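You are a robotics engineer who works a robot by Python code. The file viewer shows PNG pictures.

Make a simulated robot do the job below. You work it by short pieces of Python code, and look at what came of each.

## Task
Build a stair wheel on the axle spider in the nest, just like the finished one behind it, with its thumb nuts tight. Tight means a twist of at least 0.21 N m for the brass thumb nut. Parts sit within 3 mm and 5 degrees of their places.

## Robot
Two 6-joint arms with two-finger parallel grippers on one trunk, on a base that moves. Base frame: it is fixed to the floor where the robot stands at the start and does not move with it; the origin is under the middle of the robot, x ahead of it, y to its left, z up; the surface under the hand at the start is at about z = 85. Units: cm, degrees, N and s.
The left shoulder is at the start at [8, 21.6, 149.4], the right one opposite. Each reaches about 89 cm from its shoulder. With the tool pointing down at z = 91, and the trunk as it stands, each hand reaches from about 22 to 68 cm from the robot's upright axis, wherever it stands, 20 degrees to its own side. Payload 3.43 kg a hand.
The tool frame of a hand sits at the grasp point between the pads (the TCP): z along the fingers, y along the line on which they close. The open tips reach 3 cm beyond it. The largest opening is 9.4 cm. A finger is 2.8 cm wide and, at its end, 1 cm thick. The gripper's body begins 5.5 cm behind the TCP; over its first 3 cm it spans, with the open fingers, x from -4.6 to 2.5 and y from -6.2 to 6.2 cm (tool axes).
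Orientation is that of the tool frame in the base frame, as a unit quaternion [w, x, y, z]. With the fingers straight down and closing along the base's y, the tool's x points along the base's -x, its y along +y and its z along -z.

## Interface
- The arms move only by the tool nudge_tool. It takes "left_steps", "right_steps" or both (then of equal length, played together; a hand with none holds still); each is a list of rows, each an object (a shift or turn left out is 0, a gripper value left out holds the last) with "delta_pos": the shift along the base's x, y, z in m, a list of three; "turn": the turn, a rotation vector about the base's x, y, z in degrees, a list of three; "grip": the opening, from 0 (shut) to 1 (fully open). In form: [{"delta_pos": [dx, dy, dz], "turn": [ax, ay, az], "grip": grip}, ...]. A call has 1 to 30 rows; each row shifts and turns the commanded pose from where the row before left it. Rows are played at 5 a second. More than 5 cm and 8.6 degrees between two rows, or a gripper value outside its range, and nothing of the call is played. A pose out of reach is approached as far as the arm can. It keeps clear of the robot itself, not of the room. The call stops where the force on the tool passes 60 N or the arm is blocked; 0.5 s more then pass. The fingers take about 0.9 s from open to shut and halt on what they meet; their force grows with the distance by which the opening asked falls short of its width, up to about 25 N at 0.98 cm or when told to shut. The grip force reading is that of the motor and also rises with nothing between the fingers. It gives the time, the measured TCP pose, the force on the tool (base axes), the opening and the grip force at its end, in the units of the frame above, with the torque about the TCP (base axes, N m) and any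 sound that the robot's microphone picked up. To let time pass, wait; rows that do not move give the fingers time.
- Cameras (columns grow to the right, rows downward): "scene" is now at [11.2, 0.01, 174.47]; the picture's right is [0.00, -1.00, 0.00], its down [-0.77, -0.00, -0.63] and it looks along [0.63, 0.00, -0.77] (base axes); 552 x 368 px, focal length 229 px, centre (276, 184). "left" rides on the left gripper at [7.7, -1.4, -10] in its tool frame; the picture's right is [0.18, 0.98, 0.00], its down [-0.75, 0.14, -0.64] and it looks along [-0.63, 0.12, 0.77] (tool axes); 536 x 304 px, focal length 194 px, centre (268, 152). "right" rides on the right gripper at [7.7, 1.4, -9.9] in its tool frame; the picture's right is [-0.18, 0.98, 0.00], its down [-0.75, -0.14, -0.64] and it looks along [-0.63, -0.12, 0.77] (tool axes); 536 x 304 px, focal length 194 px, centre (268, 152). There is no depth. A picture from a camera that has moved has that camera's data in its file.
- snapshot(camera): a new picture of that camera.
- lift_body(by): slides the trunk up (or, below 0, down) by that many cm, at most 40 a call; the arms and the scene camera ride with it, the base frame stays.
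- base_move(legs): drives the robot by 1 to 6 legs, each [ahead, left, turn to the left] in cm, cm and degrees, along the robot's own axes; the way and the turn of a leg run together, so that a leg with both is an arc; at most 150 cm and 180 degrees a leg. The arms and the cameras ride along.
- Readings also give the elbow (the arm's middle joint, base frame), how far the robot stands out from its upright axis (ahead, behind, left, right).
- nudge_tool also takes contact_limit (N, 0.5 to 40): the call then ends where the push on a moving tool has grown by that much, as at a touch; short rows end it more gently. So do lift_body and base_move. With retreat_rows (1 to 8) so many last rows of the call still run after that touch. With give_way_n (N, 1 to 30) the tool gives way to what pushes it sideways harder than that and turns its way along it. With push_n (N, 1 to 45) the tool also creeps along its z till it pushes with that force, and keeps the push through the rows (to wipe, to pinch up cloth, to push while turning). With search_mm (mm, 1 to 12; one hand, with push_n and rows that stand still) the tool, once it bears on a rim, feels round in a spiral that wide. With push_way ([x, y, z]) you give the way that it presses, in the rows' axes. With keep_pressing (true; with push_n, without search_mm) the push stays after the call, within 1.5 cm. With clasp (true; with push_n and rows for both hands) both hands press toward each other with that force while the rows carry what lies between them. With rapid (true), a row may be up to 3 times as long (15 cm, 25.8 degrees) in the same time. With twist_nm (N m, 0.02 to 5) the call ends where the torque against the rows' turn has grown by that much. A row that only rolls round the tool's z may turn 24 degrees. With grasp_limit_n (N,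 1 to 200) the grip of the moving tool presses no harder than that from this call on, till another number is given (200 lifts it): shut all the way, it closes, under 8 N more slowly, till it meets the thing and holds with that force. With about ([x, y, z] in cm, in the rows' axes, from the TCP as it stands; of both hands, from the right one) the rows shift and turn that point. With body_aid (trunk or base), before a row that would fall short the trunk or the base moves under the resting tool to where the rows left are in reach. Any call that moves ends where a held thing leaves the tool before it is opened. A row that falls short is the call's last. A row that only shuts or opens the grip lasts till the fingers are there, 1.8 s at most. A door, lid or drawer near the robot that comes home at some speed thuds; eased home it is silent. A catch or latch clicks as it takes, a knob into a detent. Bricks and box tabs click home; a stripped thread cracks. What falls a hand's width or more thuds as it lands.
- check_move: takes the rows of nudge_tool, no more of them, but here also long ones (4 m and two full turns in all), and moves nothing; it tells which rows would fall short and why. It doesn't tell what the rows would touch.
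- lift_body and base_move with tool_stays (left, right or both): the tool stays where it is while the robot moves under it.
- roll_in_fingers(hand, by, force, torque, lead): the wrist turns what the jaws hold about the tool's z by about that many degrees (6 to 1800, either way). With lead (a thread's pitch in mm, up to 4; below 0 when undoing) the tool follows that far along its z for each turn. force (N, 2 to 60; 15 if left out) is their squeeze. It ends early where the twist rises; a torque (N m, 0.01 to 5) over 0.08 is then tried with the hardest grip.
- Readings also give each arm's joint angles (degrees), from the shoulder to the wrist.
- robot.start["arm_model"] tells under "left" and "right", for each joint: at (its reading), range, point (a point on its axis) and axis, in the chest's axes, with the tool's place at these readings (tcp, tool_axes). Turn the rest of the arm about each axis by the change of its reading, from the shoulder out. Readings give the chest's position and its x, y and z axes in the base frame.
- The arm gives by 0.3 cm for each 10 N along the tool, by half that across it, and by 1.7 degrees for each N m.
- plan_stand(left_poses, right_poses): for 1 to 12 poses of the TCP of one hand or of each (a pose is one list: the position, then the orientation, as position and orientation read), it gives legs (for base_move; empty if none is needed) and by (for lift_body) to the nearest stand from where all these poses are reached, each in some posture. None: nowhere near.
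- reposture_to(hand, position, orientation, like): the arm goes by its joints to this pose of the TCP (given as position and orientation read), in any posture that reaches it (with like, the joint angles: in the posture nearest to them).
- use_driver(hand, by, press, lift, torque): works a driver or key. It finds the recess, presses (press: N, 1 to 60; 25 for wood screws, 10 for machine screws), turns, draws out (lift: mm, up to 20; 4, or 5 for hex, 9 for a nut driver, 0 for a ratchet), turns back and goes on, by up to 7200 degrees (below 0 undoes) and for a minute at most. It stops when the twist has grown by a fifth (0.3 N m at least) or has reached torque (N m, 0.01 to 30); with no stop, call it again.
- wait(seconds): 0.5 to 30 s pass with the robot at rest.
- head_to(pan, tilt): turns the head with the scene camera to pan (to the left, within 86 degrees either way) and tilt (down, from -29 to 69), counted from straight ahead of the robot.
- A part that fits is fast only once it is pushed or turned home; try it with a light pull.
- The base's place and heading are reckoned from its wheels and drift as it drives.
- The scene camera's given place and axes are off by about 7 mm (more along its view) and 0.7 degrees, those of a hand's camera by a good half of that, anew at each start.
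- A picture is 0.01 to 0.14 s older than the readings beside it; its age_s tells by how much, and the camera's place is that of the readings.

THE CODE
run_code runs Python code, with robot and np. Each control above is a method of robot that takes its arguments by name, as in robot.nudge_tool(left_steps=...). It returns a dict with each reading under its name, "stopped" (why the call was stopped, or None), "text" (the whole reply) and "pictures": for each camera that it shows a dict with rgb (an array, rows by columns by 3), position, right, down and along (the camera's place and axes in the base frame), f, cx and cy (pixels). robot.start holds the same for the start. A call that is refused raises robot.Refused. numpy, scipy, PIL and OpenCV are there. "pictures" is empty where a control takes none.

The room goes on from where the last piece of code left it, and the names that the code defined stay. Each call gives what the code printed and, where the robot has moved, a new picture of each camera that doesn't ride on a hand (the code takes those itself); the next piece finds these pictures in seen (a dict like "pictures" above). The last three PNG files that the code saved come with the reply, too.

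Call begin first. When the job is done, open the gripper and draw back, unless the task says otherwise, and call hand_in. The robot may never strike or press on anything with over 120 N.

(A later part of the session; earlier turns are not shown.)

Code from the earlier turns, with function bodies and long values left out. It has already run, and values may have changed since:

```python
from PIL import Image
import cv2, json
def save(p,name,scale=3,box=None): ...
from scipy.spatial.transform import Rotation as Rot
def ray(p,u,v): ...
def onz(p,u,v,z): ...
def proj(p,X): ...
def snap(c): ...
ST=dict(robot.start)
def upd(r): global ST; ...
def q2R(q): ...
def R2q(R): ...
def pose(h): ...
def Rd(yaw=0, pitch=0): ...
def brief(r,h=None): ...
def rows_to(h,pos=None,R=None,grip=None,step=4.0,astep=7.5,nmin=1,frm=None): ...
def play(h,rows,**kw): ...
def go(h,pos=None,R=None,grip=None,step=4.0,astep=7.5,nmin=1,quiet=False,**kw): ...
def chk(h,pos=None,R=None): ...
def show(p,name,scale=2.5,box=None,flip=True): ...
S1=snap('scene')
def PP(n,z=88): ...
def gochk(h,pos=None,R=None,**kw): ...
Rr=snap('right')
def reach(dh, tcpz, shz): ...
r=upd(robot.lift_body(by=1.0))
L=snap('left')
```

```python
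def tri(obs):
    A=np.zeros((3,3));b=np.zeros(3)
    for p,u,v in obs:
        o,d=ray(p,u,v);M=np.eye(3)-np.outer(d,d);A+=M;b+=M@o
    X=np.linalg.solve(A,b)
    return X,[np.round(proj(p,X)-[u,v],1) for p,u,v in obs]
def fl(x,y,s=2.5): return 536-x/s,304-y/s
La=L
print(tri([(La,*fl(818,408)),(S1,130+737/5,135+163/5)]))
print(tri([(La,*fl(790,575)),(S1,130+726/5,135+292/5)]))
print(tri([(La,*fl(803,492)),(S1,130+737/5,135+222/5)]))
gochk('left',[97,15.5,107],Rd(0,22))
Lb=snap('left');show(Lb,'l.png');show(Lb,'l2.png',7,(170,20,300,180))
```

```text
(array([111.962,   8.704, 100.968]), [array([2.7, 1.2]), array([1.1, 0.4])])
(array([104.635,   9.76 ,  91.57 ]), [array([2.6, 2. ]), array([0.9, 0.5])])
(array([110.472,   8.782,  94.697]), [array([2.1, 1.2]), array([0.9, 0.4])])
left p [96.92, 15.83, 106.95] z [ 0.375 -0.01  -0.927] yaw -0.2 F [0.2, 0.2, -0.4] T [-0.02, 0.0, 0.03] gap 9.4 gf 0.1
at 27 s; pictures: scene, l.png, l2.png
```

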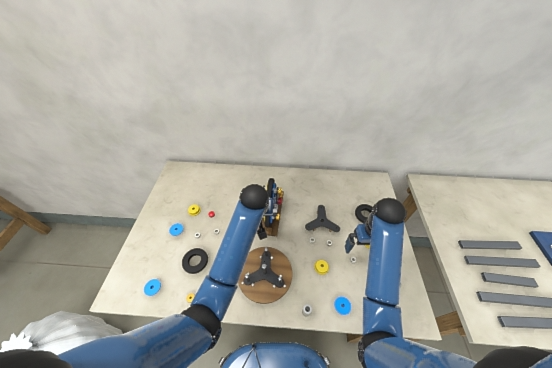

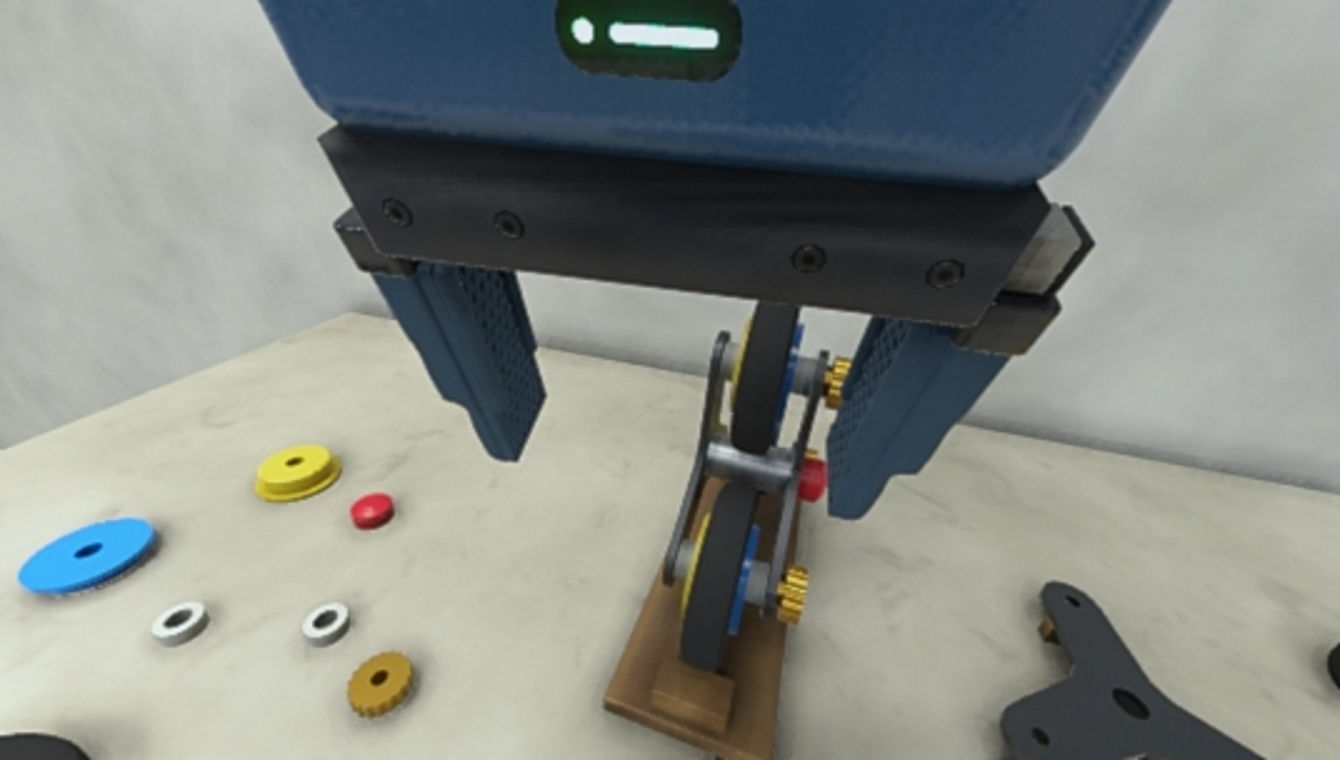

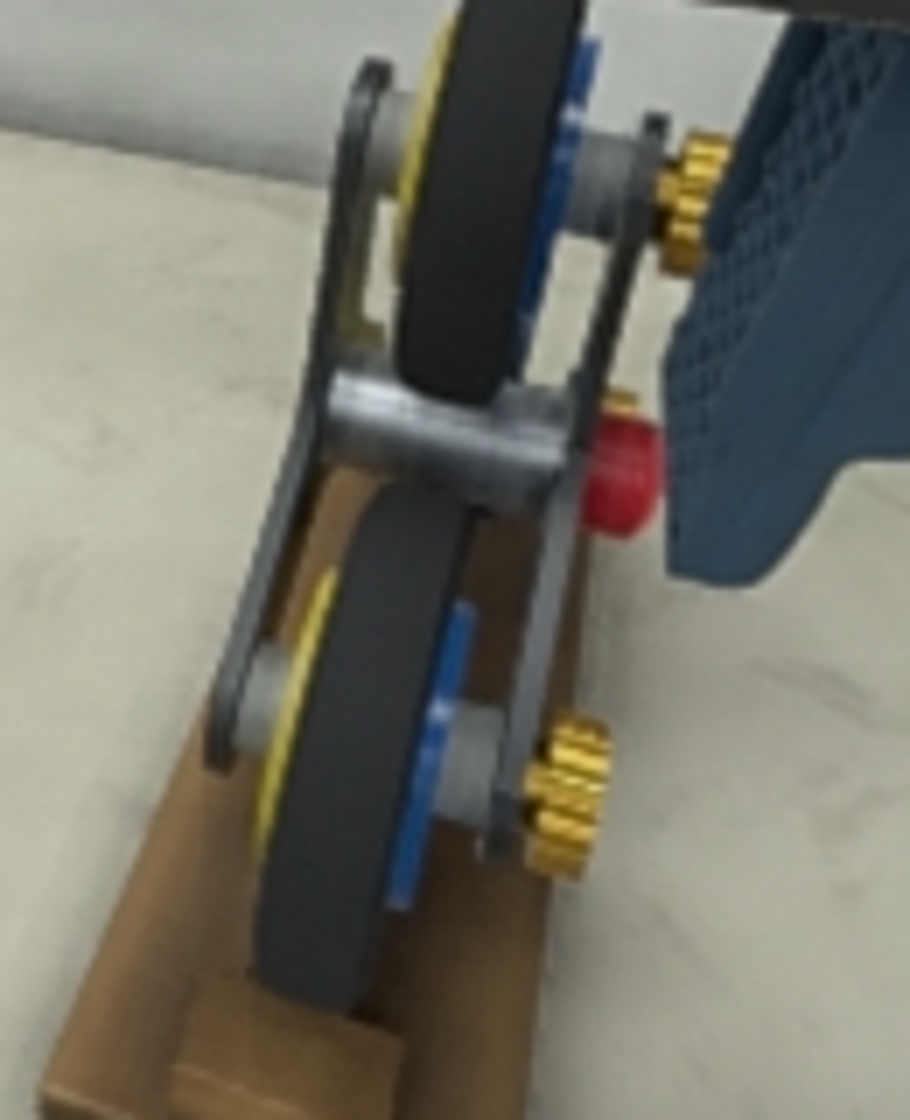

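```python
VIEWS={'left':[], 'right':[]}
def view(h,navg=1):
    r=upd(robot.wait(seconds=0.5))
    p=snap(h)
    if navg>1:
        acc=p['rgb'].astype(float)
        for i in range(navg-1): acc+=snap(h)['rgb']
        p['rgb']=(acc/navg).round().astype(np.uint8)
    p['tp'],p['tR']=pose(h); p['hand']=h; p['gap']=ST[h+'_finger_gap']
    return p
def sheet(ps,name,cols=2,scale=1.4):
    ims=[np.array(Image.fromarray(p['rgb']).resize((int(536*scale),int(304*scale)),Image.BICUBIC).rotate(180)) for p in ps]
    while len(ims)%cols: ims.append(np.zeros_like(ims[0]))
    Image.fromarray(np.vstack([np.hstack(ims[i:i+cols]) for i in range(0,len(ims),cols)])).save(name)
gochk('left',[88,22,107],Rd(0,22))
gochk('left',[90,40,103],Rd(0,10))
for pos,yaw,pit in [([92,42,98],0,0),([96,42,93],0,0),([96,42,93],45,0),([97,41,94],100,0),([97,41,94],150,0),([96,44,96],-50,0),([97,44,94],-100,0),([94,44,93],0,25)]:
    if yaw==-50: go('left',[96,44,96],Rd(50,0),quiet=True)
    if gochk('left',pos,Rd(yaw,pit)) is not None:
        VIEWS['left'].append(view('left'))
sheet(VIEWS['left'][:4],'a.png');sheet(VIEWS['left'][4:],'b.png')
```

```text
left p [87.73, 22.07, 107.13] z [ 0.375  0.005 -0.927] yaw 0.4 F [-0.6, -0.6, -0.2] T [-0.03, 0.01, 0.0] gap 9.4 gf 0.1
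left p [90.52, 39.99, 103.11] z [ 0.175  0.006 -0.984] yaw -0.1 F [-0.7, 0.1, 0.8] T [0.04, -0.01, 0.0] gap 9.4 gf 0.1
left p [91.7, 42.05, 98.06] z [-0.004  0.    -1.   ] yaw -0.1 F [0.1, 0.2, -0.3] T [0.0, -0.05, 0.02] gap 9.4 gf 0.1
left p [96.07, 42.0, 93.3] z [ 0.002 -0.002 -1.   ] yaw 0.2 F [0.3, -0.3, 0.2] T [0.01, -0.01, -0.02] gap 9.4 gf 0.0
left p [96.05, 41.87, 92.83] z [-0.001  0.002 -1.   ] yaw 44.9 F [0.5, -0.2, 0.4] T [0.01, 0.01, 0.0] gap 9.4 gf 0.1
left p [96.92, 41.07, 93.78] z [-0.002  0.001 -1.   ] yaw 100.4 F [-0.2, 0.0, -0.2] T [-0.02, 0.03, 0.04] gap 9.4 gf 0.1
left p [97.14, 41.02, 94.2] z [ 0.001  0.002 -1.   ] yaw 150.1 F [-0.1, -0.5, 0.9] T [0.04, 0.02, 0.02] gap 9.4 gf 0.0
left p [95.97, 44.03, 96.02] z [ 0.005 -0.004 -1.   ] yaw -50.1 F [-0.4, -0.5, 0.0] T [0.01, 0.02, 0.04] gap 9.4 gf 0.0
left p [97.22, 43.97, 94.08] z [-0.003  0.    -1.   ] yaw -100.0 F [-0.2, -0.5, -0.1] T [-0.02, 0.03, 0.03] gap 9.4 gf 0.0
left p [94.15, 43.9, 93.07] z [ 0.42   0.003 -0.908] yaw -0.1 F [0.8, 0.2, 0.4] T [-0.05, 0.0, -0.03] gap 9.4 gf 0.1
at 52 s; pictures: scene, a.png, b.png
```

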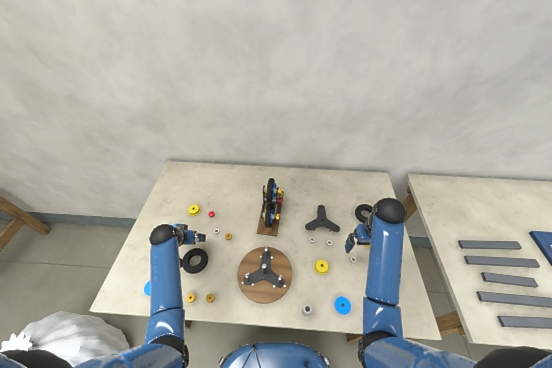

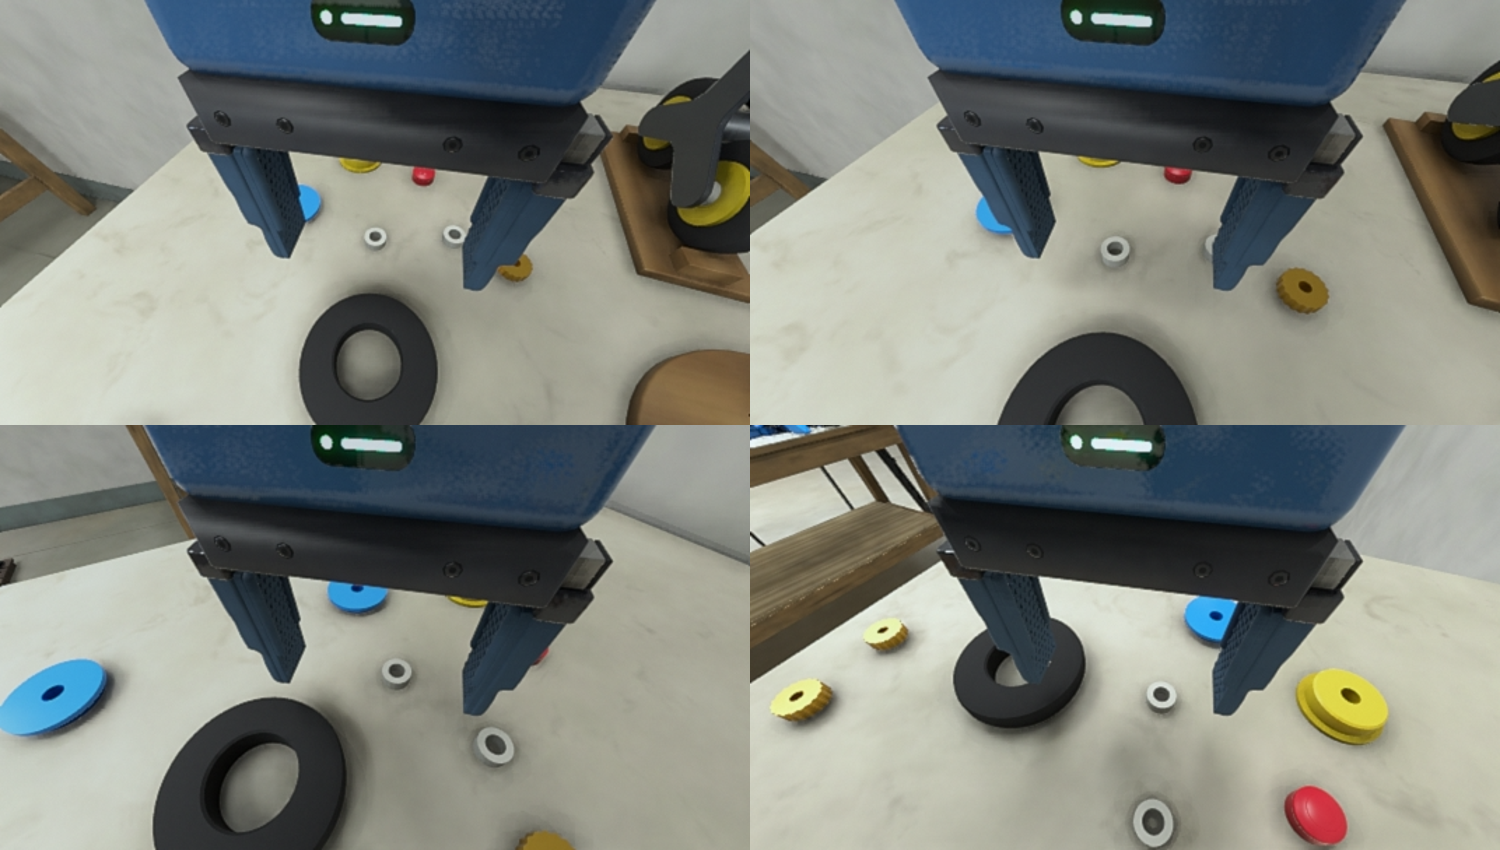

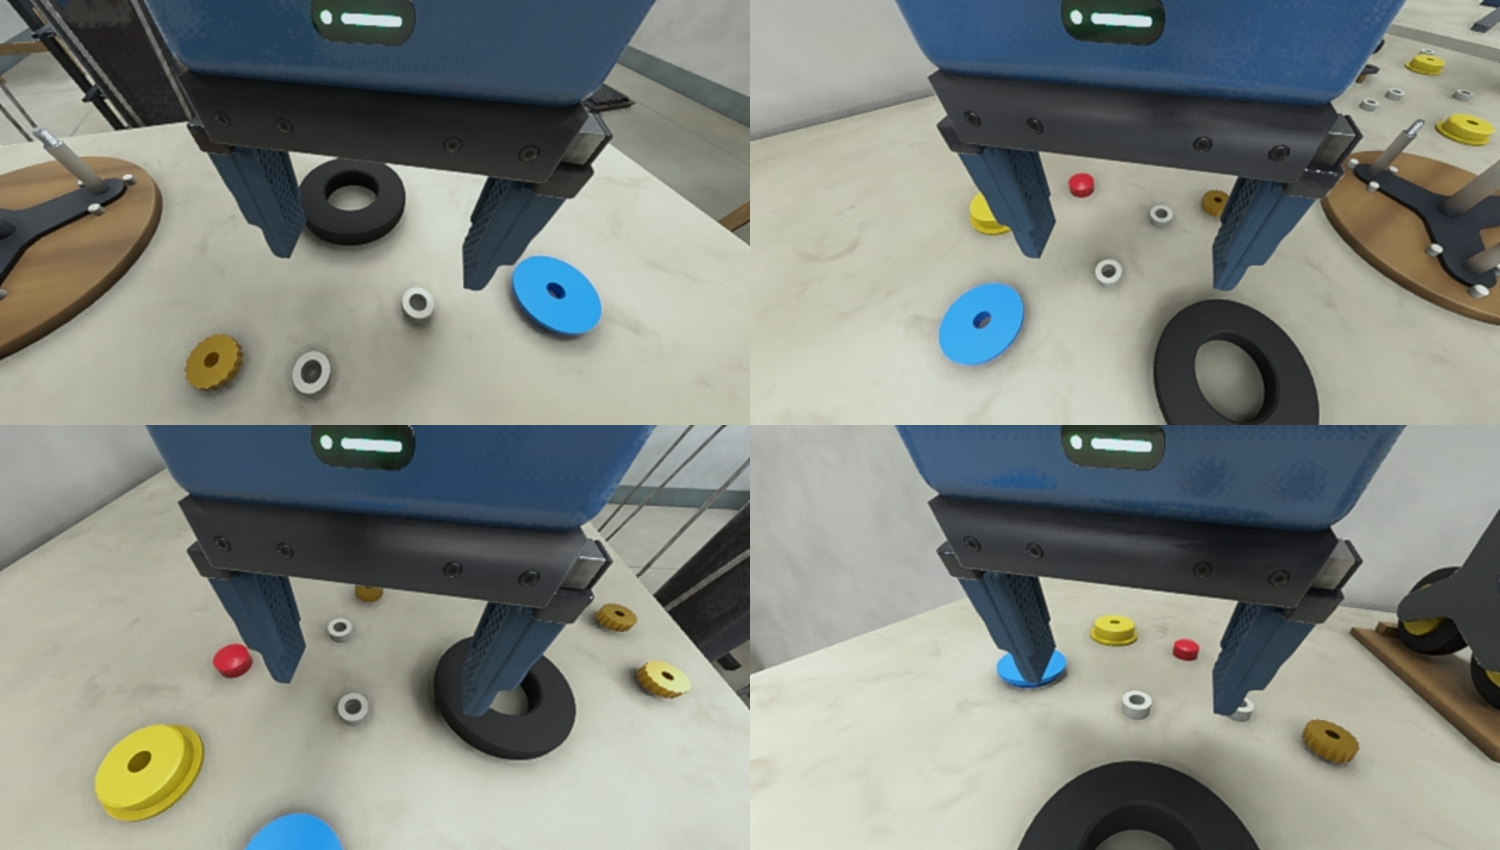

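```python
from scipy.optimize import least_squares
from scipy.ndimage import map_coordinates, gaussian_filter
def nominal(p):
    Ri=p['tR'].inv()
    t=Ri.apply(np.array(p['position'])-p['tp'])
    M=Ri.as_matrix()@np.stack([p['right'],p['down'],p['along']],1)
    return t,Rot.from_matrix(M)
for p in VIEWS['left']:
    t,R=nominal(p); print(t,R.as_rotvec(degrees=True))
CAL={}
def initcal(h):
    ts,Rs=zip(*[nominal(p) for p in VIEWS[h]])
    CAL[h]=dict(t0=np.mean(ts,0),R0=Rot.concatenate(Rs).mean(),x=np.zeros(8))
initcal('left')
def cam(p,x=None):
    c=CAL[p['hand']]; x=c['x'] if x is None else x
    t,R=nominal(p)
    Rc=p['tR']*R*Rot.from_rotvec(x[3:6],degrees=True)
    return p['tp']+p['tR'].apply(t+x[:3]),Rc.as_matrix(),p['f']*(1+x[6])
def pj(p,X,x=None,cm=None):
    o,M,f=cm if cm is not None else cam(p,x)
    Y=(np.asarray(X,float)-o)@M
    return np.stack([p['cx']+f*Y[...,0]/Y[...,2],p['cy']+f*Y[...,1]/Y[...,2]],-1)
def ry(p,u,v):
    o,M,f=cam(p); d=M@np.array([(u-p['cx'])/f,(v-p['cy'])/f,1]); return o,d/np.linalg.norm(d)
def oz(p,u,v,z):
    o,d=ry(p,u,v); return o+d*(z-o[2])/d[2]
def tri2(obs):
    A=np.zeros((3,3));b=np.zeros(3)
    for p,u,v in obs:
        o,d=ry(p,u,v);M=np.eye(3)-np.outer(d,d);A+=M;b+=M@o
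    X=np.linalg.solve(A,b)
    return X,np.array([pj(p,X)-[u,v] for p,u,v in obs]).round(1).tolist()
def sh(i,x,y):  # click in 2-col sheet
    return 536-(x%750+.5)/1.4,304-(y%425+.5)/1.4
clk={'w1':{0:(375,236),1:(1114,248),2:(396,670),3:(1161,694),4:(418,302),5:(1108,271),6:(353,706),7:(1137,700)},
'w2':{0:(454,234),2:(495,746),3:(1153,822),4:(311,371),5:(1161,213),6:(340,627)},
'nut1':{0:(517,264),1:(1304,287),4:(211,359),5:(1216,200),7:(1333,734)},
'yel1':{3:(1351,695),6:(139,761),7:(1114,622)},
'blue1':{2:(357,588),3:(1216,615),4:(556,290),5:(982,319)},
'nut2':{3:(883,630),6:(618,613)},'nut3':{3:(796,695),6:(667,676)}}
V=VIEWS['left']; F={}
for n,d in clk.items():
    F[n],e=tri2([(V[i],*sh(i,*c)) for i,c in d.items()]); print(n,F[n],e)
```

```text
[ 7.717 -1.505 -9.889] [-33.07  -27.553  76.009]
[ 7.847 -1.578 -9.923] [-33.269 -27.571  75.939]
[  7.815  -1.488 -10.04 ] [-33.333 -27.681  75.874]
[ 7.918 -1.595 -9.984] [-33.331 -27.47   75.876]
[ 7.788 -1.323 -9.971] [-33.317 -27.584  75.992]
[  7.616  -1.565 -10.023] [-33.331 -27.509  76.024]
[ 7.845 -1.363 -9.878] [-33.189 -27.577  75.944]
[ 7.877 -1.477 -9.799] [-33.261 -27.703  75.987]
w1 [98.853 43.297 86.194] [[0.1, 0.6], [0.7, 0.6], [0.7, -1.7], [0.7, 0.4], [0.6, -1.2], [0.3, -0.5], [0.3, 0.9], [0.6, 0.6]]
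w2 [100.52   35.761  86.178] [[0.1, 0.7], [1.1, -0.7], [1.3, 0.6], [0.2, -1.6], [0.4, -0.7], [0.3, 1.1]]
nut1 [98.016 30.466 86.542] [[1.1, 1.3], [0.3, 0.2], [0.1, -0.9], [-1.4, -0.3], [-0.6, -0.7]]
yel1 [111.203  47.447  86.833] [[-0.0, -0.1], [-0.1, -0.1], [0.0, 0.1]]
blue1 [101.335  52.413  86.581] [[0.3, -0.1], [0.1, 0.8], [0.3, -1.1], [-0.1, 0.2]]
nut2 [81.275 38.812 90.995] [[2.3, 1.4], [2.3, -1.3]]
nut3 [62.672 34.249 77.23 ] [[-6.1, -2.0], [-4.9, 2.5]]
at 52 s; pictures: none, as the robot has not moved
```

```python
def circ(C,r,n=36,ang=None):
    a=np.linspace(0,2*np.pi,n,endpoint=False) if ang is None else np.asarray(ang)
    return np.asarray(C)+r*np.stack([np.cos(a),np.sin(a),0*a],1)
def edges(p,C,r,sign,w=3.0,n=36,ang=None,chan=None,thr=6):
    # sign=+1: brighter outside ; returns edge pixels
    img=p['rgb'].astype(float); g=img.mean(2) if chan is None else img@np.array(chan,float)
    a=np.linspace(0,2*np.pi,n,endpoint=False) if ang is None else np.asarray(ang)
    cm=cam(p)
    U=pj(p,circ(C,r,ang=a),cm=cm); T=pj(p,circ(C,r,ang=a+0.01),cm=cm)-U; N=np.stack([T[:,1],-T[:,0]],1); N/=np.linalg.norm(N,axis=1)[:,None]
    c=pj(p,C,cm=cm); N*=np.sign(((U-c)*N).sum(1))[:,None]
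    s=np.arange(-w-1,w+1.01,0.25); out=[]
    for u,nn in zip(U,N):
        q=u+s[:,None]*nn
        if q.min()<1 or q[:,0].max()>534 or q[:,1].max()>302: continue
        pr=map_coordinates(g,[q[:,1]-.5,q[:,0]-.5],order=1)
        d=(pr[8:]-pr[:-8])/2; d=d*sign if sign else np.abs(d); k=d.argmax()
        if d[k]<thr or k in(0,len(d)-1): continue
        lo=k;hi=k
        while lo>0 and d[lo-1]>.6*d[k]: lo-=1
        while hi<len(d)-1 and d[hi+1]>.6*d[k]: hi+=1
        ww=d[lo:hi+1]-.6*d[k]; out.append(u+nn*(s[4:-4][lo:hi+1]@ww/ww.sum()))
    return np.array(out).reshape(-1,2)
def holec(p,u,v,z,r,sign=1,chan=None):
    C=oz(p,u,v,z)
    for w in (3,2):
        E=edges(p,C,r,sign,w,chan=chan)
        if len(E)<15: return None
        Q=np.array([oz(p,*e,z)[:2] for e in E])
        s=least_squares(lambda x:np.linalg.norm(Q-x[:2],axis=1)-x[2],[C[0],C[1],r],loss='soft_l1',f_scale=0.02)
        C=np.array([s.x[0],s.x[1],z]); r=s.x[2]
    return C,r,np.std(s.fun),len(E)
OBS={'left':[]}
for n,d in clk.items():
    if n in('nut2','nut3'): continue
    for i,c in d.items():
        o=holec(V[i],*sh(i,*c),F[n][2],0.5)
        if o: print(n,i,o[0],'r %.3f sd %.3f n %d'%o[1:]); OBS['left'].append((n,V[i],pj(V[i],o[0])))
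def BA(h,usetcp=False,apply=False):
    ob=OBS[h]; names=sorted({o[0] for o in ob}); c=CAL[h]
    def cm(p,x):
        if not usetcp: return cam(p,x)
        return p['tp']+p['tR'].apply(c['t0']+x[:3]),(p['tR']*c['R0']*Rot.from_rotvec(x[3:6],degrees=True)).as_matrix(),p['f']*(1+x[6])
    def res(z):
        x=z[:8];X=z[8:].reshape(-1,3); cs={}
        for n,p,u in ob:
            if id(p) not in cs: cs[id(p)]=cm(p,x)
        r=[pj(p,X[names.index(n)],cm=cs[id(p)])-u for n,p,u in ob]
        return np.concatenate(r+[x[:3]/0.4*.5,x[3:6]/0.5*.5,[x[6]/0.003*.5,x[7]]])
    s=least_squares(res,np.concatenate([c['x']]+[F[n] for n in names]),loss='soft_l1',f_scale=0.7)
    print('usetcp',usetcp,'x',s.x[:8],'rms',np.sqrt(np.mean(s.fun[:-8]**2)))
    if apply:
        c['x']=s.x[:8]
        for n,X in zip(names,s.x[8:].reshape(-1,3)): F[n]=X; print(n,X)
    return s
s=BA('left',True);s=BA('left',False)
```

```text
w1 0 [98.738 43.26  86.194] r 0.574 sd 0.008 n 36
w1 1 [98.79  43.147 86.194] r 0.589 sd 0.008 n 36
w1 2 [99.048 43.364 86.194] r 0.586 sd 0.007 n 36
w1 3 [98.95  43.269 86.194] r 0.578 sd 0.006 n 36
w1 4 [98.768 43.388 86.194] r 0.591 sd 0.006 n 36
w1 5 [98.886 43.196 86.194] r 0.588 sd 0.007 n 36
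w1 6 [98.824 43.424 86.194] r 0.586 sd 0.005 n 36
w1 7 [98.809 43.243 86.194] r 0.573 sd 0.012 n 36
w2 0 [100.4    35.699  86.178] r 0.582 sd 0.007 n 36
w2 2 [100.733  35.795  86.178] r 0.600 sd 0.004 n 36
w2 3 [100.622  35.773  86.178] r 0.597 sd 0.004 n 36
w2 4 [100.436  35.797  86.178] r 0.600 sd 0.005 n 36
w2 5 [100.539  35.637  86.178] r 0.576 sd 0.005 n 36
w2 6 [100.498  35.909  86.178] r 0.573 sd 0.007 n 36
nut1 0 [98.029 30.513 86.542] r 0.440 sd 0.043 n 21
nut1 1 [98.025 30.373 86.542] r 0.389 sd 0.006 n 36
nut1 4 [97.991 30.486 86.542] r 0.401 sd 0.006 n 36
nut1 5 [98.104 30.399 86.542] r 0.355 sd 0.006 n 36
nut1 7 [98.053 30.546 86.542] r 0.372 sd 0.011 n 36
yel1 3 [111.168  47.392  86.833] r 0.583 sd 0.009 n 36
yel1 6 [111.191  47.464  86.833] r 0.607 sd 0.006 n 36
yel1 7 [111.253  47.385  86.833] r 0.563 sd 0.029 n 36
blue1 2 [101.287  52.354  86.581] r 0.443 sd 0.074 n 36
blue1 3 [101.369  52.19   86.581] r 0.554 sd 0.007 n 36
blue1 4 [101.28   52.49   86.581] r 0.576 sd 0.011 n 36
blue1 5 [101.287  52.467  86.581] r 0.589 sd 0.005 n 36
usetcp True x [ 0.04   0.269 -0.017 -0.393 -0.473 -0.16  -0.    -0.   ] rms 0.3565212108964581
usetcp False x [ 0.439  0.213 -0.425 -0.198 -0.567  0.055 -0.001  0.   ] rms 0.5397690054966441
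at 52 s; pictures: none, as the robot has not moved
```

```python
def cam(p,x=None):
    c=CAL[p['hand']]; x=c['x'] if x is None else x
    return p['tp']+p['tR'].apply(c['t0']+x[:3]),(p['tR']*c['R0']*Rot.from_rotvec(x[3:6],degrees=True)).as_matrix(),p['f']*(1+x[6])
s=BA('left',True,True)
for p in V: print(p['tp'])
go('left',[92,42,102],Rd(0,0))
n0=len(V)
for pos,yaw,pit in [([84,36,102],-90,0),([84,28,100],-90,0),([84,26,100],-45,0),([83,15,102],0,0),([78,15,101],0,0),([90,17,101],-90,0),([80,38,96],0,0),([76,36,93],60,0)]:
    if gochk('left',pos,Rd(yaw,pit)) is not None:
        V.append(view('left')); print('   ',V[-1]['tp'])
sheet(V[n0:n0+4],'a.png');sheet(V[n0+4:],'b.png')
```

```text
usetcp True x [ 0.04   0.269 -0.017 -0.393 -0.473 -0.16  -0.    -0.   ] rms 0.3565212108964581
blue1 [101.265  52.564  86.631]
nut1 [98.048 30.699 86.861]
w1 [98.806 43.364 86.501]
w2 [100.431  35.917  86.544]
yel1 [110.851  47.369  87.254]
[91.68 42.08 98.04]
[96.18 42.03 93.21]
[96.06 41.87 92.84]
[96.92 41.08 93.78]
[97.15 41.01 94.21]
[95.98 44.02 96.  ]
[97.2  43.97 94.1 ]
[94.17 43.9  93.06]
left p [91.59, 42.08, 102.01] z [-0.     0.002 -1.   ] yaw 0.1 F [-0.6, -0.2, 0.2] T [0.04, -0.01, 0.0] gap 9.4 gf 0.1
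left p [84.29, 36.04, 101.79] z [-0.003  0.    -1.   ] yaw -90.0 F [-0.2, -0.5, -0.6] T [0.0, -0.02, 0.01] gap 9.4 gf 0.1
    [ 84.15  36.11 101.7 ]
left p [84.04, 27.88, 99.98] z [-0.003  0.003 -1.   ] yaw -89.8 F [1.0, 0.2, -0.6] T [-0.04, -0.02, 0.0] gap 9.4 gf 0.1
    [ 84.04  27.93 100.  ]
left p [84.06, 25.88, 100.11] z [ 0.004  0.005 -1.   ] yaw -45.3 F [-0.3, -0.1, 0.1] T [0.04, -0.01, -0.01] gap 9.4 gf 0.1
    [ 84.06  25.89 100.11]
left p [82.9, 15.14, 102.33] z [ 0.    -0.004 -1.   ] yaw -0.0 F [1.2, -0.2, -0.1] T [-0.01, 0.01, 0.03] gap 9.4 gf 0.1
    [ 82.9   15.15 102.3 ]
left p [77.97, 14.88, 100.85] z [ 0.004 -0.004 -1.   ] yaw 0.2 F [0.1, -0.2, 0.5] T [0.01, 0.01, 0.03] gap 9.4 gf 0.1
    [ 78.    14.86 100.81]
left p [89.91, 17.02, 100.84] z [ 0.006 -0.003 -1.   ] yaw -90.2 F [-0.2, 0.4, 0.0] T [0.0, -0.01, -0.06] gap 9.4 gf 0.0
    [ 89.88  17.02 100.83]
left p [80.04, 38.06, 96.13] z [-0.004 -0.008 -1.   ] yaw 0.7 F [-0.2, -1.7, 0.1] T [0.02, 0.0, -0.03] gap 9.4 gf 0.0
    [80.16 37.96 96.13]
left p [76.02, 36.09, 92.85] z [-0.002 -0.001 -1.   ] yaw 60.0 F [0.6, -0.2, -0.2] T [-0.01, 0.0, -0.02] gap 9.4 gf 0.1
    [76.03 36.1  92.85]
at 74 s; pictures: scene, a.png, b.png
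```

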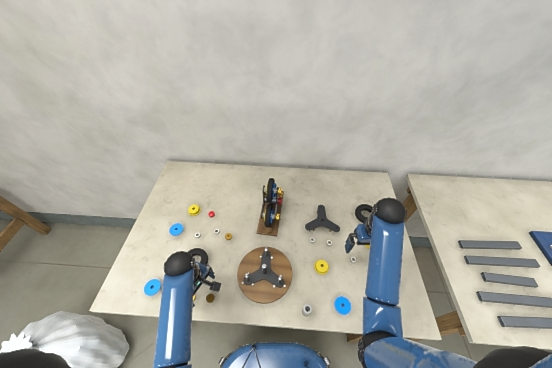

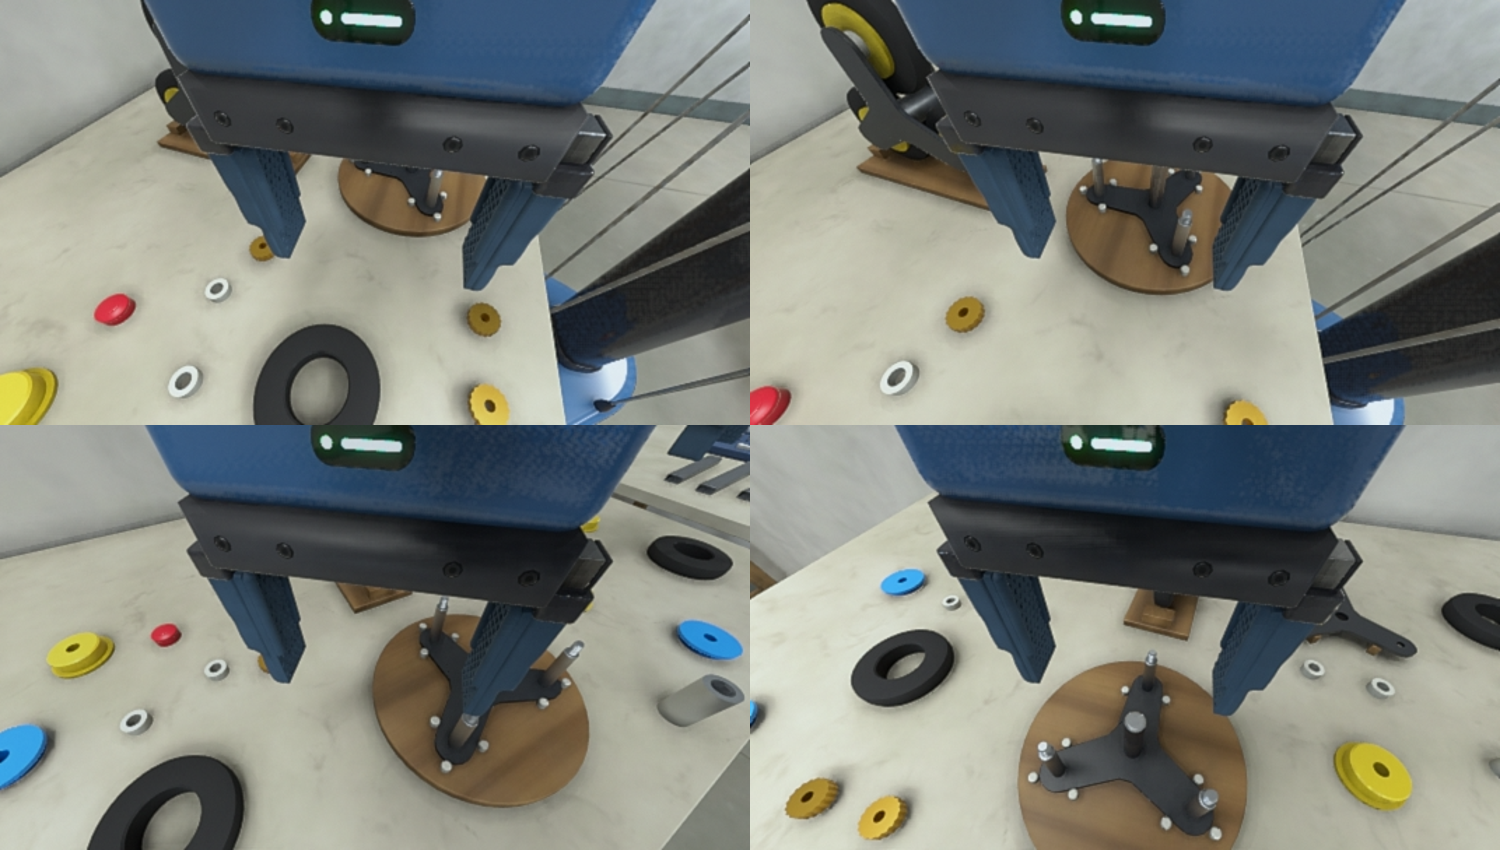

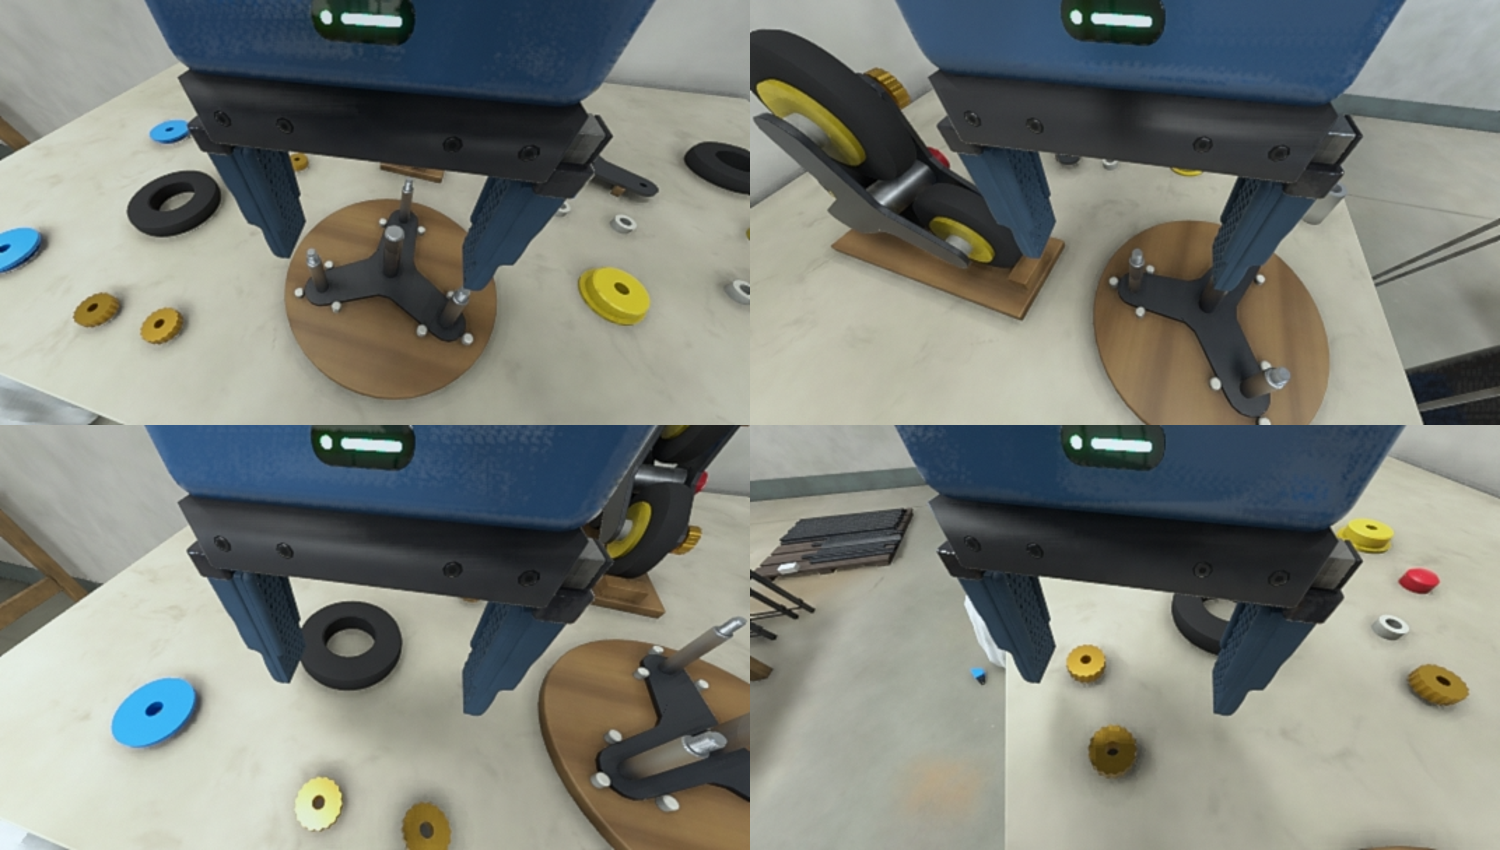

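```python
F['nut2']=oz(V[14],*sh(0,318,802),86.8);F['nut3']=oz(V[15],*sh(0,1112,751),86.8);F['blue3']=oz(V[14],*sh(0,154,709),86.6)
F['yel2']=oz(V[12],*sh(0,622,289),87.25)
RH={'w':0.59,'n':0.39,'y':0.59,'b':0.58}
def collect(h,names):
    OBS[h]=[]
    for n in names:
        for i,p in enumerate(VIEWS[h]):
            o,M,f=cam(p)
            if (F[n]-o)@M[:,2]<5 or np.linalg.norm(F[n]-o)>34: continue
            u=pj(p,F[n])
            if not(8<u[0]<528 and 8<u[1]<200): continue
            try: q=holec(p,*u,F[n][2],RH[n[0]])
            except Exception as e: q=None
            if q and q[2]<0.016 and q[3]>=33 and abs(q[1]-RH[n[0]])<0.05 and np.linalg.norm(q[0]-F[n])<0.6:
                OBS[h].append((n,p,pj(p,q[0])))
    from collections import Counter
    c=Counter(o[0] for o in OBS[h]); OBS[h]=[o for o in OBS[h] if c[o[0]]>=2]; print(dict(c))
for k in range(2):
    collect('left',['w1','w2','nut1','nut2','nut3','yel1','yel2','blue1','blue3'])
    s=BA('left',True,True)
J=s.jac; print('sd',np.sqrt(np.diag(np.linalg.inv(J.T@J)))[:8]*0.4)
def zoom(p,X,half=30,scale=8,marks=None):
    u=pj(p,X); x0,y0=int(round(u[0]-half)),int(round(u[1]-half))
    im=Image.fromarray(p['rgb']).crop((x0,y0,x0+2*half,y0+2*half)).resize((2*half*scale,)*2,Image.BICUBIC)
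    a=np.array(im)
    for m in (marks or []):
        for q in np.atleast_2d(pj(p,m)):
            cv2.circle(a,(int((q[0]-x0)*scale),int((q[1]-y0)*scale)),1,(255,0,0),-1)
    return a[::-1,::-1].copy()
def tile(ims,name,cols=3):
    ims=list(ims)
    while len(ims)%cols: ims.append(np.zeros_like(ims[0]))
    Image.fromarray(np.vstack([np.hstack(ims[i:i+cols]) for i in range(0,len(ims),cols)])).save(name)
tile([zoom(V[7],F['w1']),zoom(V[7],F['nut1']),zoom(V[7],F['yel1']),zoom(V[7],F['yel1']+[-1.5,-8,0],15,16),zoom(V[2],F['blue3']),zoom(V[7],F['blue1'])],'a.png')
```

```text
{'w1': 8, 'w2': 6, 'nut1': 4, 'nut2': 3, 'nut3': 1, 'yel1': 2, 'blue1': 3, 'blue3': 1}
usetcp True x [ 0.308  0.257 -0.308 -0.429 -0.595  0.14  -0.001 -0.   ] rms 0.36959906662194203
blue1 [101.448  52.828  86.452]
nut1 [98.023 30.357 86.643]
nut2 [74.479 40.525 86.693]
w1 [98.876 43.378 86.312]
w2 [100.506  35.715  86.338]
yel1 [111.295  47.421  87.042]
{'w1': 9, 'w2': 9, 'nut1': 5, 'nut2': 4, 'nut3': 3, 'yel1': 2, 'blue1': 3, 'blue3': 1}
usetcp True x [ 0.473  0.177 -0.526 -0.443 -0.354  0.036 -0.003 -0.   ] rms 0.3977022415208584
blue1 [101.511  53.069  86.314]
nut1 [98.102 30.129 86.536]
nut2 [74.349 40.604 86.546]
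nut3 [74.191 33.738 86.642]
w1 [98.913 43.407 86.183]
w2 [100.613  35.586  86.194]
yel1 [111.584  47.577  86.938]
sd [0.066 0.05  0.117 0.152 0.102 0.071 0.003 0.4  ]
at 74 s; pictures: a.png
```

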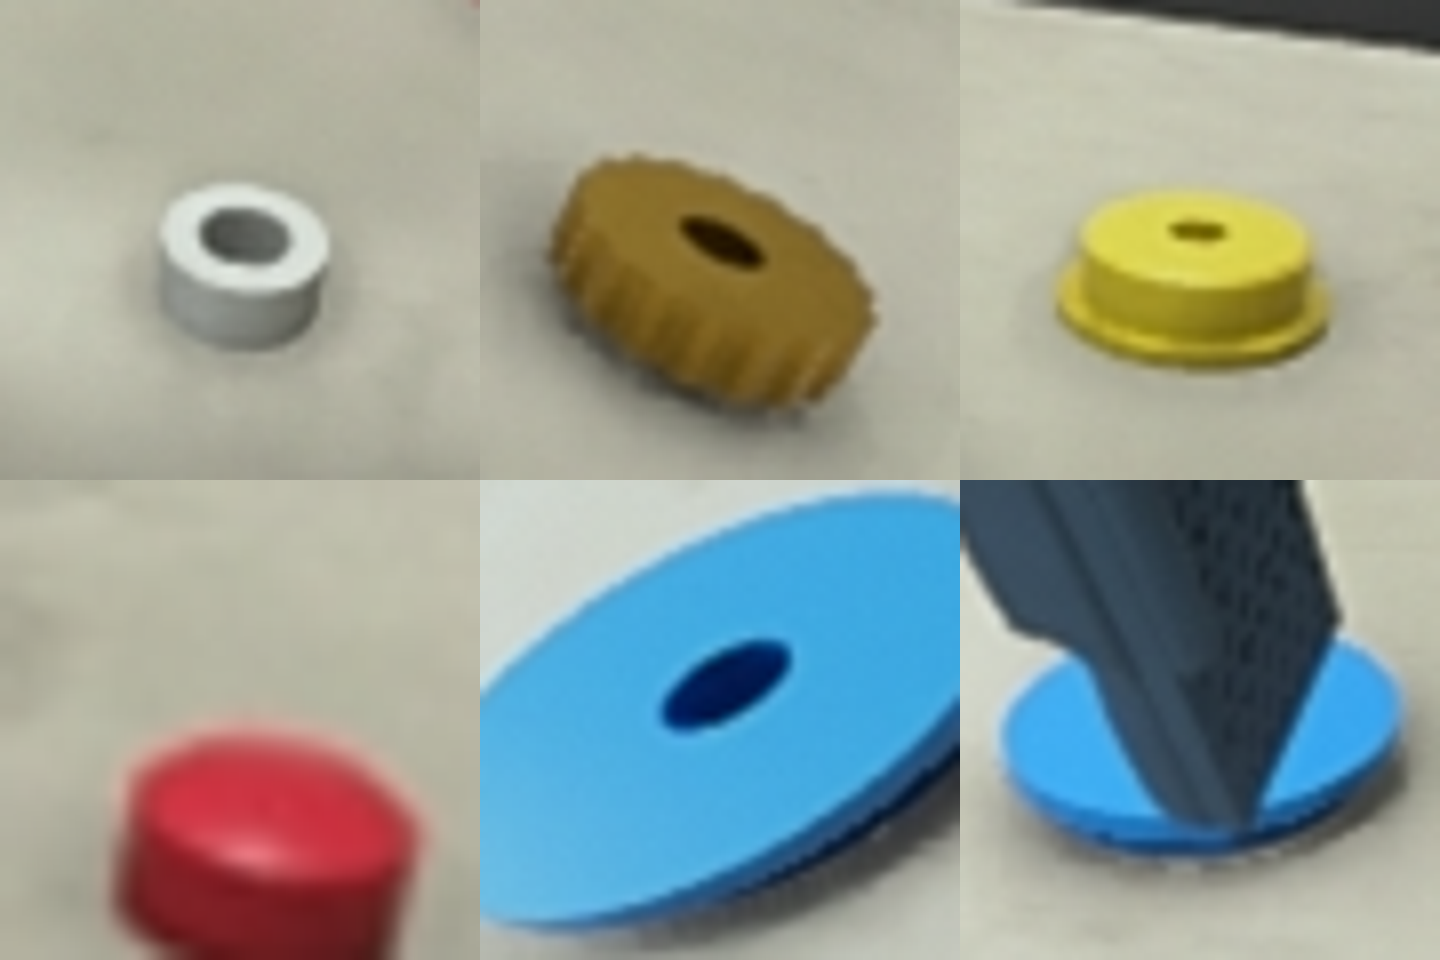

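```python
def collect(h,names,dmax=36,tol=0.8):
    OBS[h]=[]
    for n in names:
        for i,p in enumerate(VIEWS[h]):
            o,M,f=cam(p)
            if (F[n]-o)@M[:,2]<5 or np.linalg.norm(F[n]-o)>dmax: continue
            u=pj(p,F[n])
            if not(8<u[0]<528 and 8<u[1]<260): continue
            try: q=holec(p,*u,F[n][2],RH[n[0]])
            except Exception as e: q=None
            if q and q[2]<0.022 and q[3]>=33 and abs(q[1]-RH[n[0]])<0.07 and np.linalg.norm(q[0]-F[n])<tol:
                OBS[h].append((n,p,pj(p,q[0])))
    from collections import Counter
    c=Counter(o[0] for o in OBS[h]); OBS[h]=[o for o in OBS[h] if c[o[0]]>=2]; print(dict(c))
F['blue3']=oz(V[14],*sh(0,154,709),86.3);F['yel2']=oz(V[12],*sh(0,622,289),86.9)
F['w4']=oz(V[11],*sh(0,1381,685),86.2);F['w3']=oz(V[11],*sh(0,1314,667),86.2)
for k in range(2):
    collect('left',['w1','w2','w3','w4','nut1','nut2','nut3','yel1','yel2','blue1','blue3'])
    s=BA('left',True,True)
J=s.jac; print('sd',np.sqrt(np.diag(np.linalg.inv(J.T@J)))[:8]*0.4)
def T2B(p,X): return p['tp']+p['tR'].apply(X)
p=V[1]
mk=[T2B(p,[[x,y,z] for x in(-1.4,0,1.4) for y in (-4.7,4.7) for z in (0,1,2,3)])]
tile([zoom(p,T2B(p,[0,4.7,1]),45,7,mk),zoom(p,T2B(p,[0,-4.7,1]),45,7,mk)],'a.png',2)
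```

```text
{'w1': 10, 'w2': 10, 'nut1': 7, 'nut2': 5, 'nut3': 6, 'yel1': 2, 'yel2': 2, 'blue1': 3, 'blue3': 2}
usetcp True x [ 0.531  0.146 -0.595 -0.544 -0.273 -0.052 -0.002 -0.   ] rms 0.42916570669314924
blue1 [101.493  53.089  86.362]
blue3 [78.032 55.518 86.399]
nut1 [98.131 30.098 86.548]
nut2 [74.34  40.584 86.611]
nut3 [74.193 33.703 86.598]
w1 [98.92  43.412 86.22 ]
w2 [100.64   35.584  86.223]
yel1 [111.596  47.617  86.974]
yel2 [85.536 -8.129 86.437]
{'w1': 10, 'w2': 10, 'nut1': 7, 'nut2': 5, 'nut3': 6, 'yel1': 2, 'blue1': 3, 'blue3': 2}
usetcp True x [ 0.537  0.144 -0.586 -0.57  -0.272 -0.05  -0.002 -0.   ] rms 0.4179805263485508
blue1 [101.494  53.09   86.36 ]
blue3 [78.031 55.518 86.399]
nut1 [98.132 30.097 86.545]
nut2 [74.34  40.584 86.611]
nut3 [74.193 33.703 86.599]
w1 [98.92  43.412 86.218]
w2 [100.641  35.583  86.222]
yel1 [111.597  47.617  86.97 ]
sd [0.058 0.033 0.106 0.128 0.059 0.051 0.002 0.4  ]
at 74 s; pictures: a.png
```

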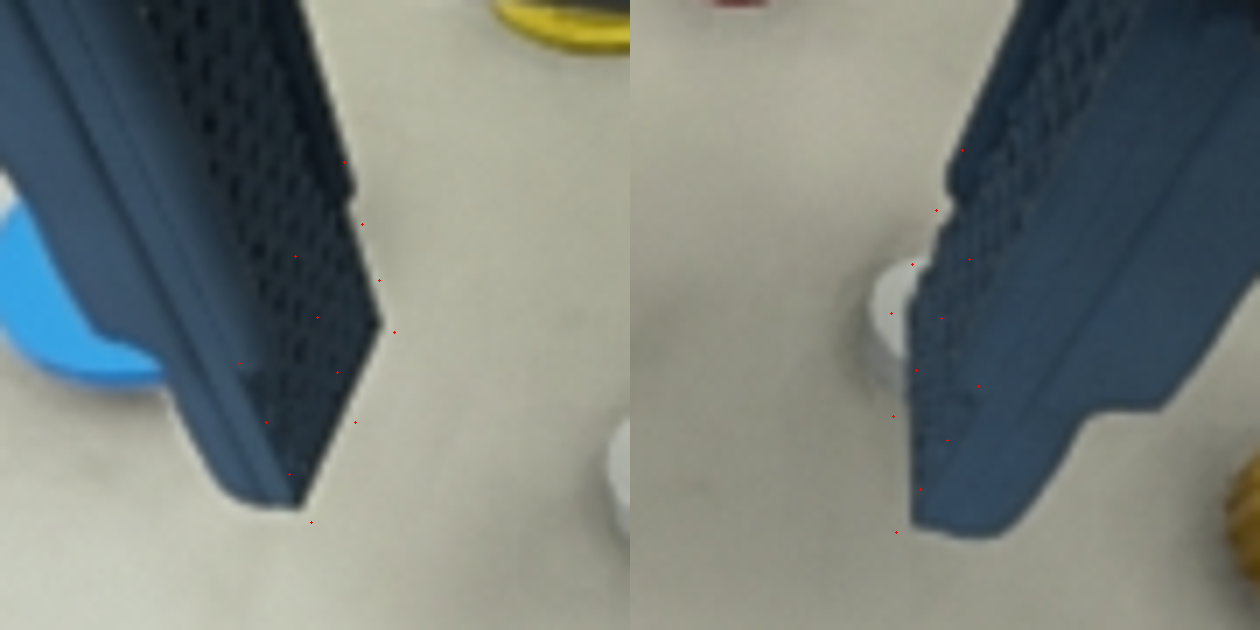

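```python
def fitcirc(ps,C,r,sign,fixz=False,chan=None,w=(4,2,1.5),angf=None,thr=6):
    C=np.array(C,float)
    for ww in w:
        D=[]
        for p in ps:
            E=edges(p,C,r,sign,ww,ang=None if angf is None else angf(p,C),chan=chan,thr=thr)
            for e in E: D.append(np.concatenate(ry(p,*e)))
        D=np.array(D)
        def res(x):
            z=C[2] if fixz else x[2]
            Q=D[:,:3]+D[:,3:]*((z-D[:,2])/D[:,5])[:,None]
            return np.linalg.norm(Q[:,:2]-x[:2],axis=1)-x[3]
        s=least_squares(res,[*C,r],loss='cauchy',f_scale=0.04)
        C=np.array([s.x[0],s.x[1],C[2] if fixz else s.x[2]]);r=s.x[3]
    return C,round(r,3),round(float(np.median(np.abs(s.fun))),3),len(D)
def far(half):
    def f(p,C):
        o=cam(p)[0];a=np.arctan2(C[1]-o[1],C[0]-o[0]); return a+np.radians(np.linspace(-half,half,24))
    return f
def near(half):
    return lambda p,C: far(half)(p,C)+np.pi
print('w1 outer top',fitcirc([V[i] for i in (1,2,3,4,5,6,7)],F['w1'],1.0,-1,True))
print('blue1 outer top',fitcirc([V[i] for i in (4,5)],F['blue1'],3.0,1,True,chan=[1,0,-1],angf=far(100)))
print('yel top',fitcirc([V[i] for i in (3,6)],F['yel1'],2.5,0,True,chan=[0,0,1],angf=far(60)))
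c=oz(V[0],*sh(0,368,364),86.8);print(c)
print('tire inner',fitcirc([V[i] for i in (0,2,5,8,14)],c,2.5,-1,False,angf=near(70)))
print('tire outer',fitcirc([V[i] for i in (0,2,4,5,8,14)],c-[0,0,.5],4.9,1,False))
ax={'A':{11:(1152,655),12:(408,184),13:(1136,255),10:(445,601),14:(740,621)},
'B':{11:(1043,746),12:(312,254),13:(1282,376),9:(1186,213),14:(716,741)},
'C':{11:(1209,795),12:(462,294),10:(578,645)},
'M':{11:(1135,719),12:(394,233)}}
AX={}
for n,d in ax.items():
    AX[n],e=tri2([(V[i],*sh(i,*c)) for i,c in d.items()]);print(n,AX[n],e)
tile([zoom(V[i],AX[n]-[0,0,1],30,8,[AX[n]]) for n,i in (('A',14),('B',14),('B',13),('C',11),('M',11),('A',4))],'a.png')
```

```text
w1 outer top (array([98.922, 43.402, 86.218]), np.float64(1.102), 0.032, 252)
blue1 outer top (array([101.507,  53.093,  86.36 ]), np.float64(2.887), 0.021, 48)
yel top (array([111.476,  47.493,  86.97 ]), np.float64(2.263), 0.012, 43)
[87.511 41.928 86.8  ]
tire inner (array([87.847, 41.959, 87.266]), np.float64(2.49), 0.016, 99)
tire outer (array([87.784, 41.992, 86.775]), np.float64(4.995), 0.032, 118)
A [89.635 13.88  92.896] [[-0.4, -0.2], [0.7, 1.0], [-0.6, 1.0], [0.1, 0.5], [2.2, -1.7]]
B [80.052 20.55  92.924] [[-1.0, -0.9], [1.5, 0.7], [1.5, 1.9], [-1.4, -0.1], [2.4, 1.6]]
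C [79.079  8.849 92.853] [[-1.6, -1.0], [0.7, 2.1], [-0.2, -1.3]]
M [83.427 14.413 92.682] [[-1.0, -0.1], [0.9, 0.1]]
at 74 s; pictures: a.png
```

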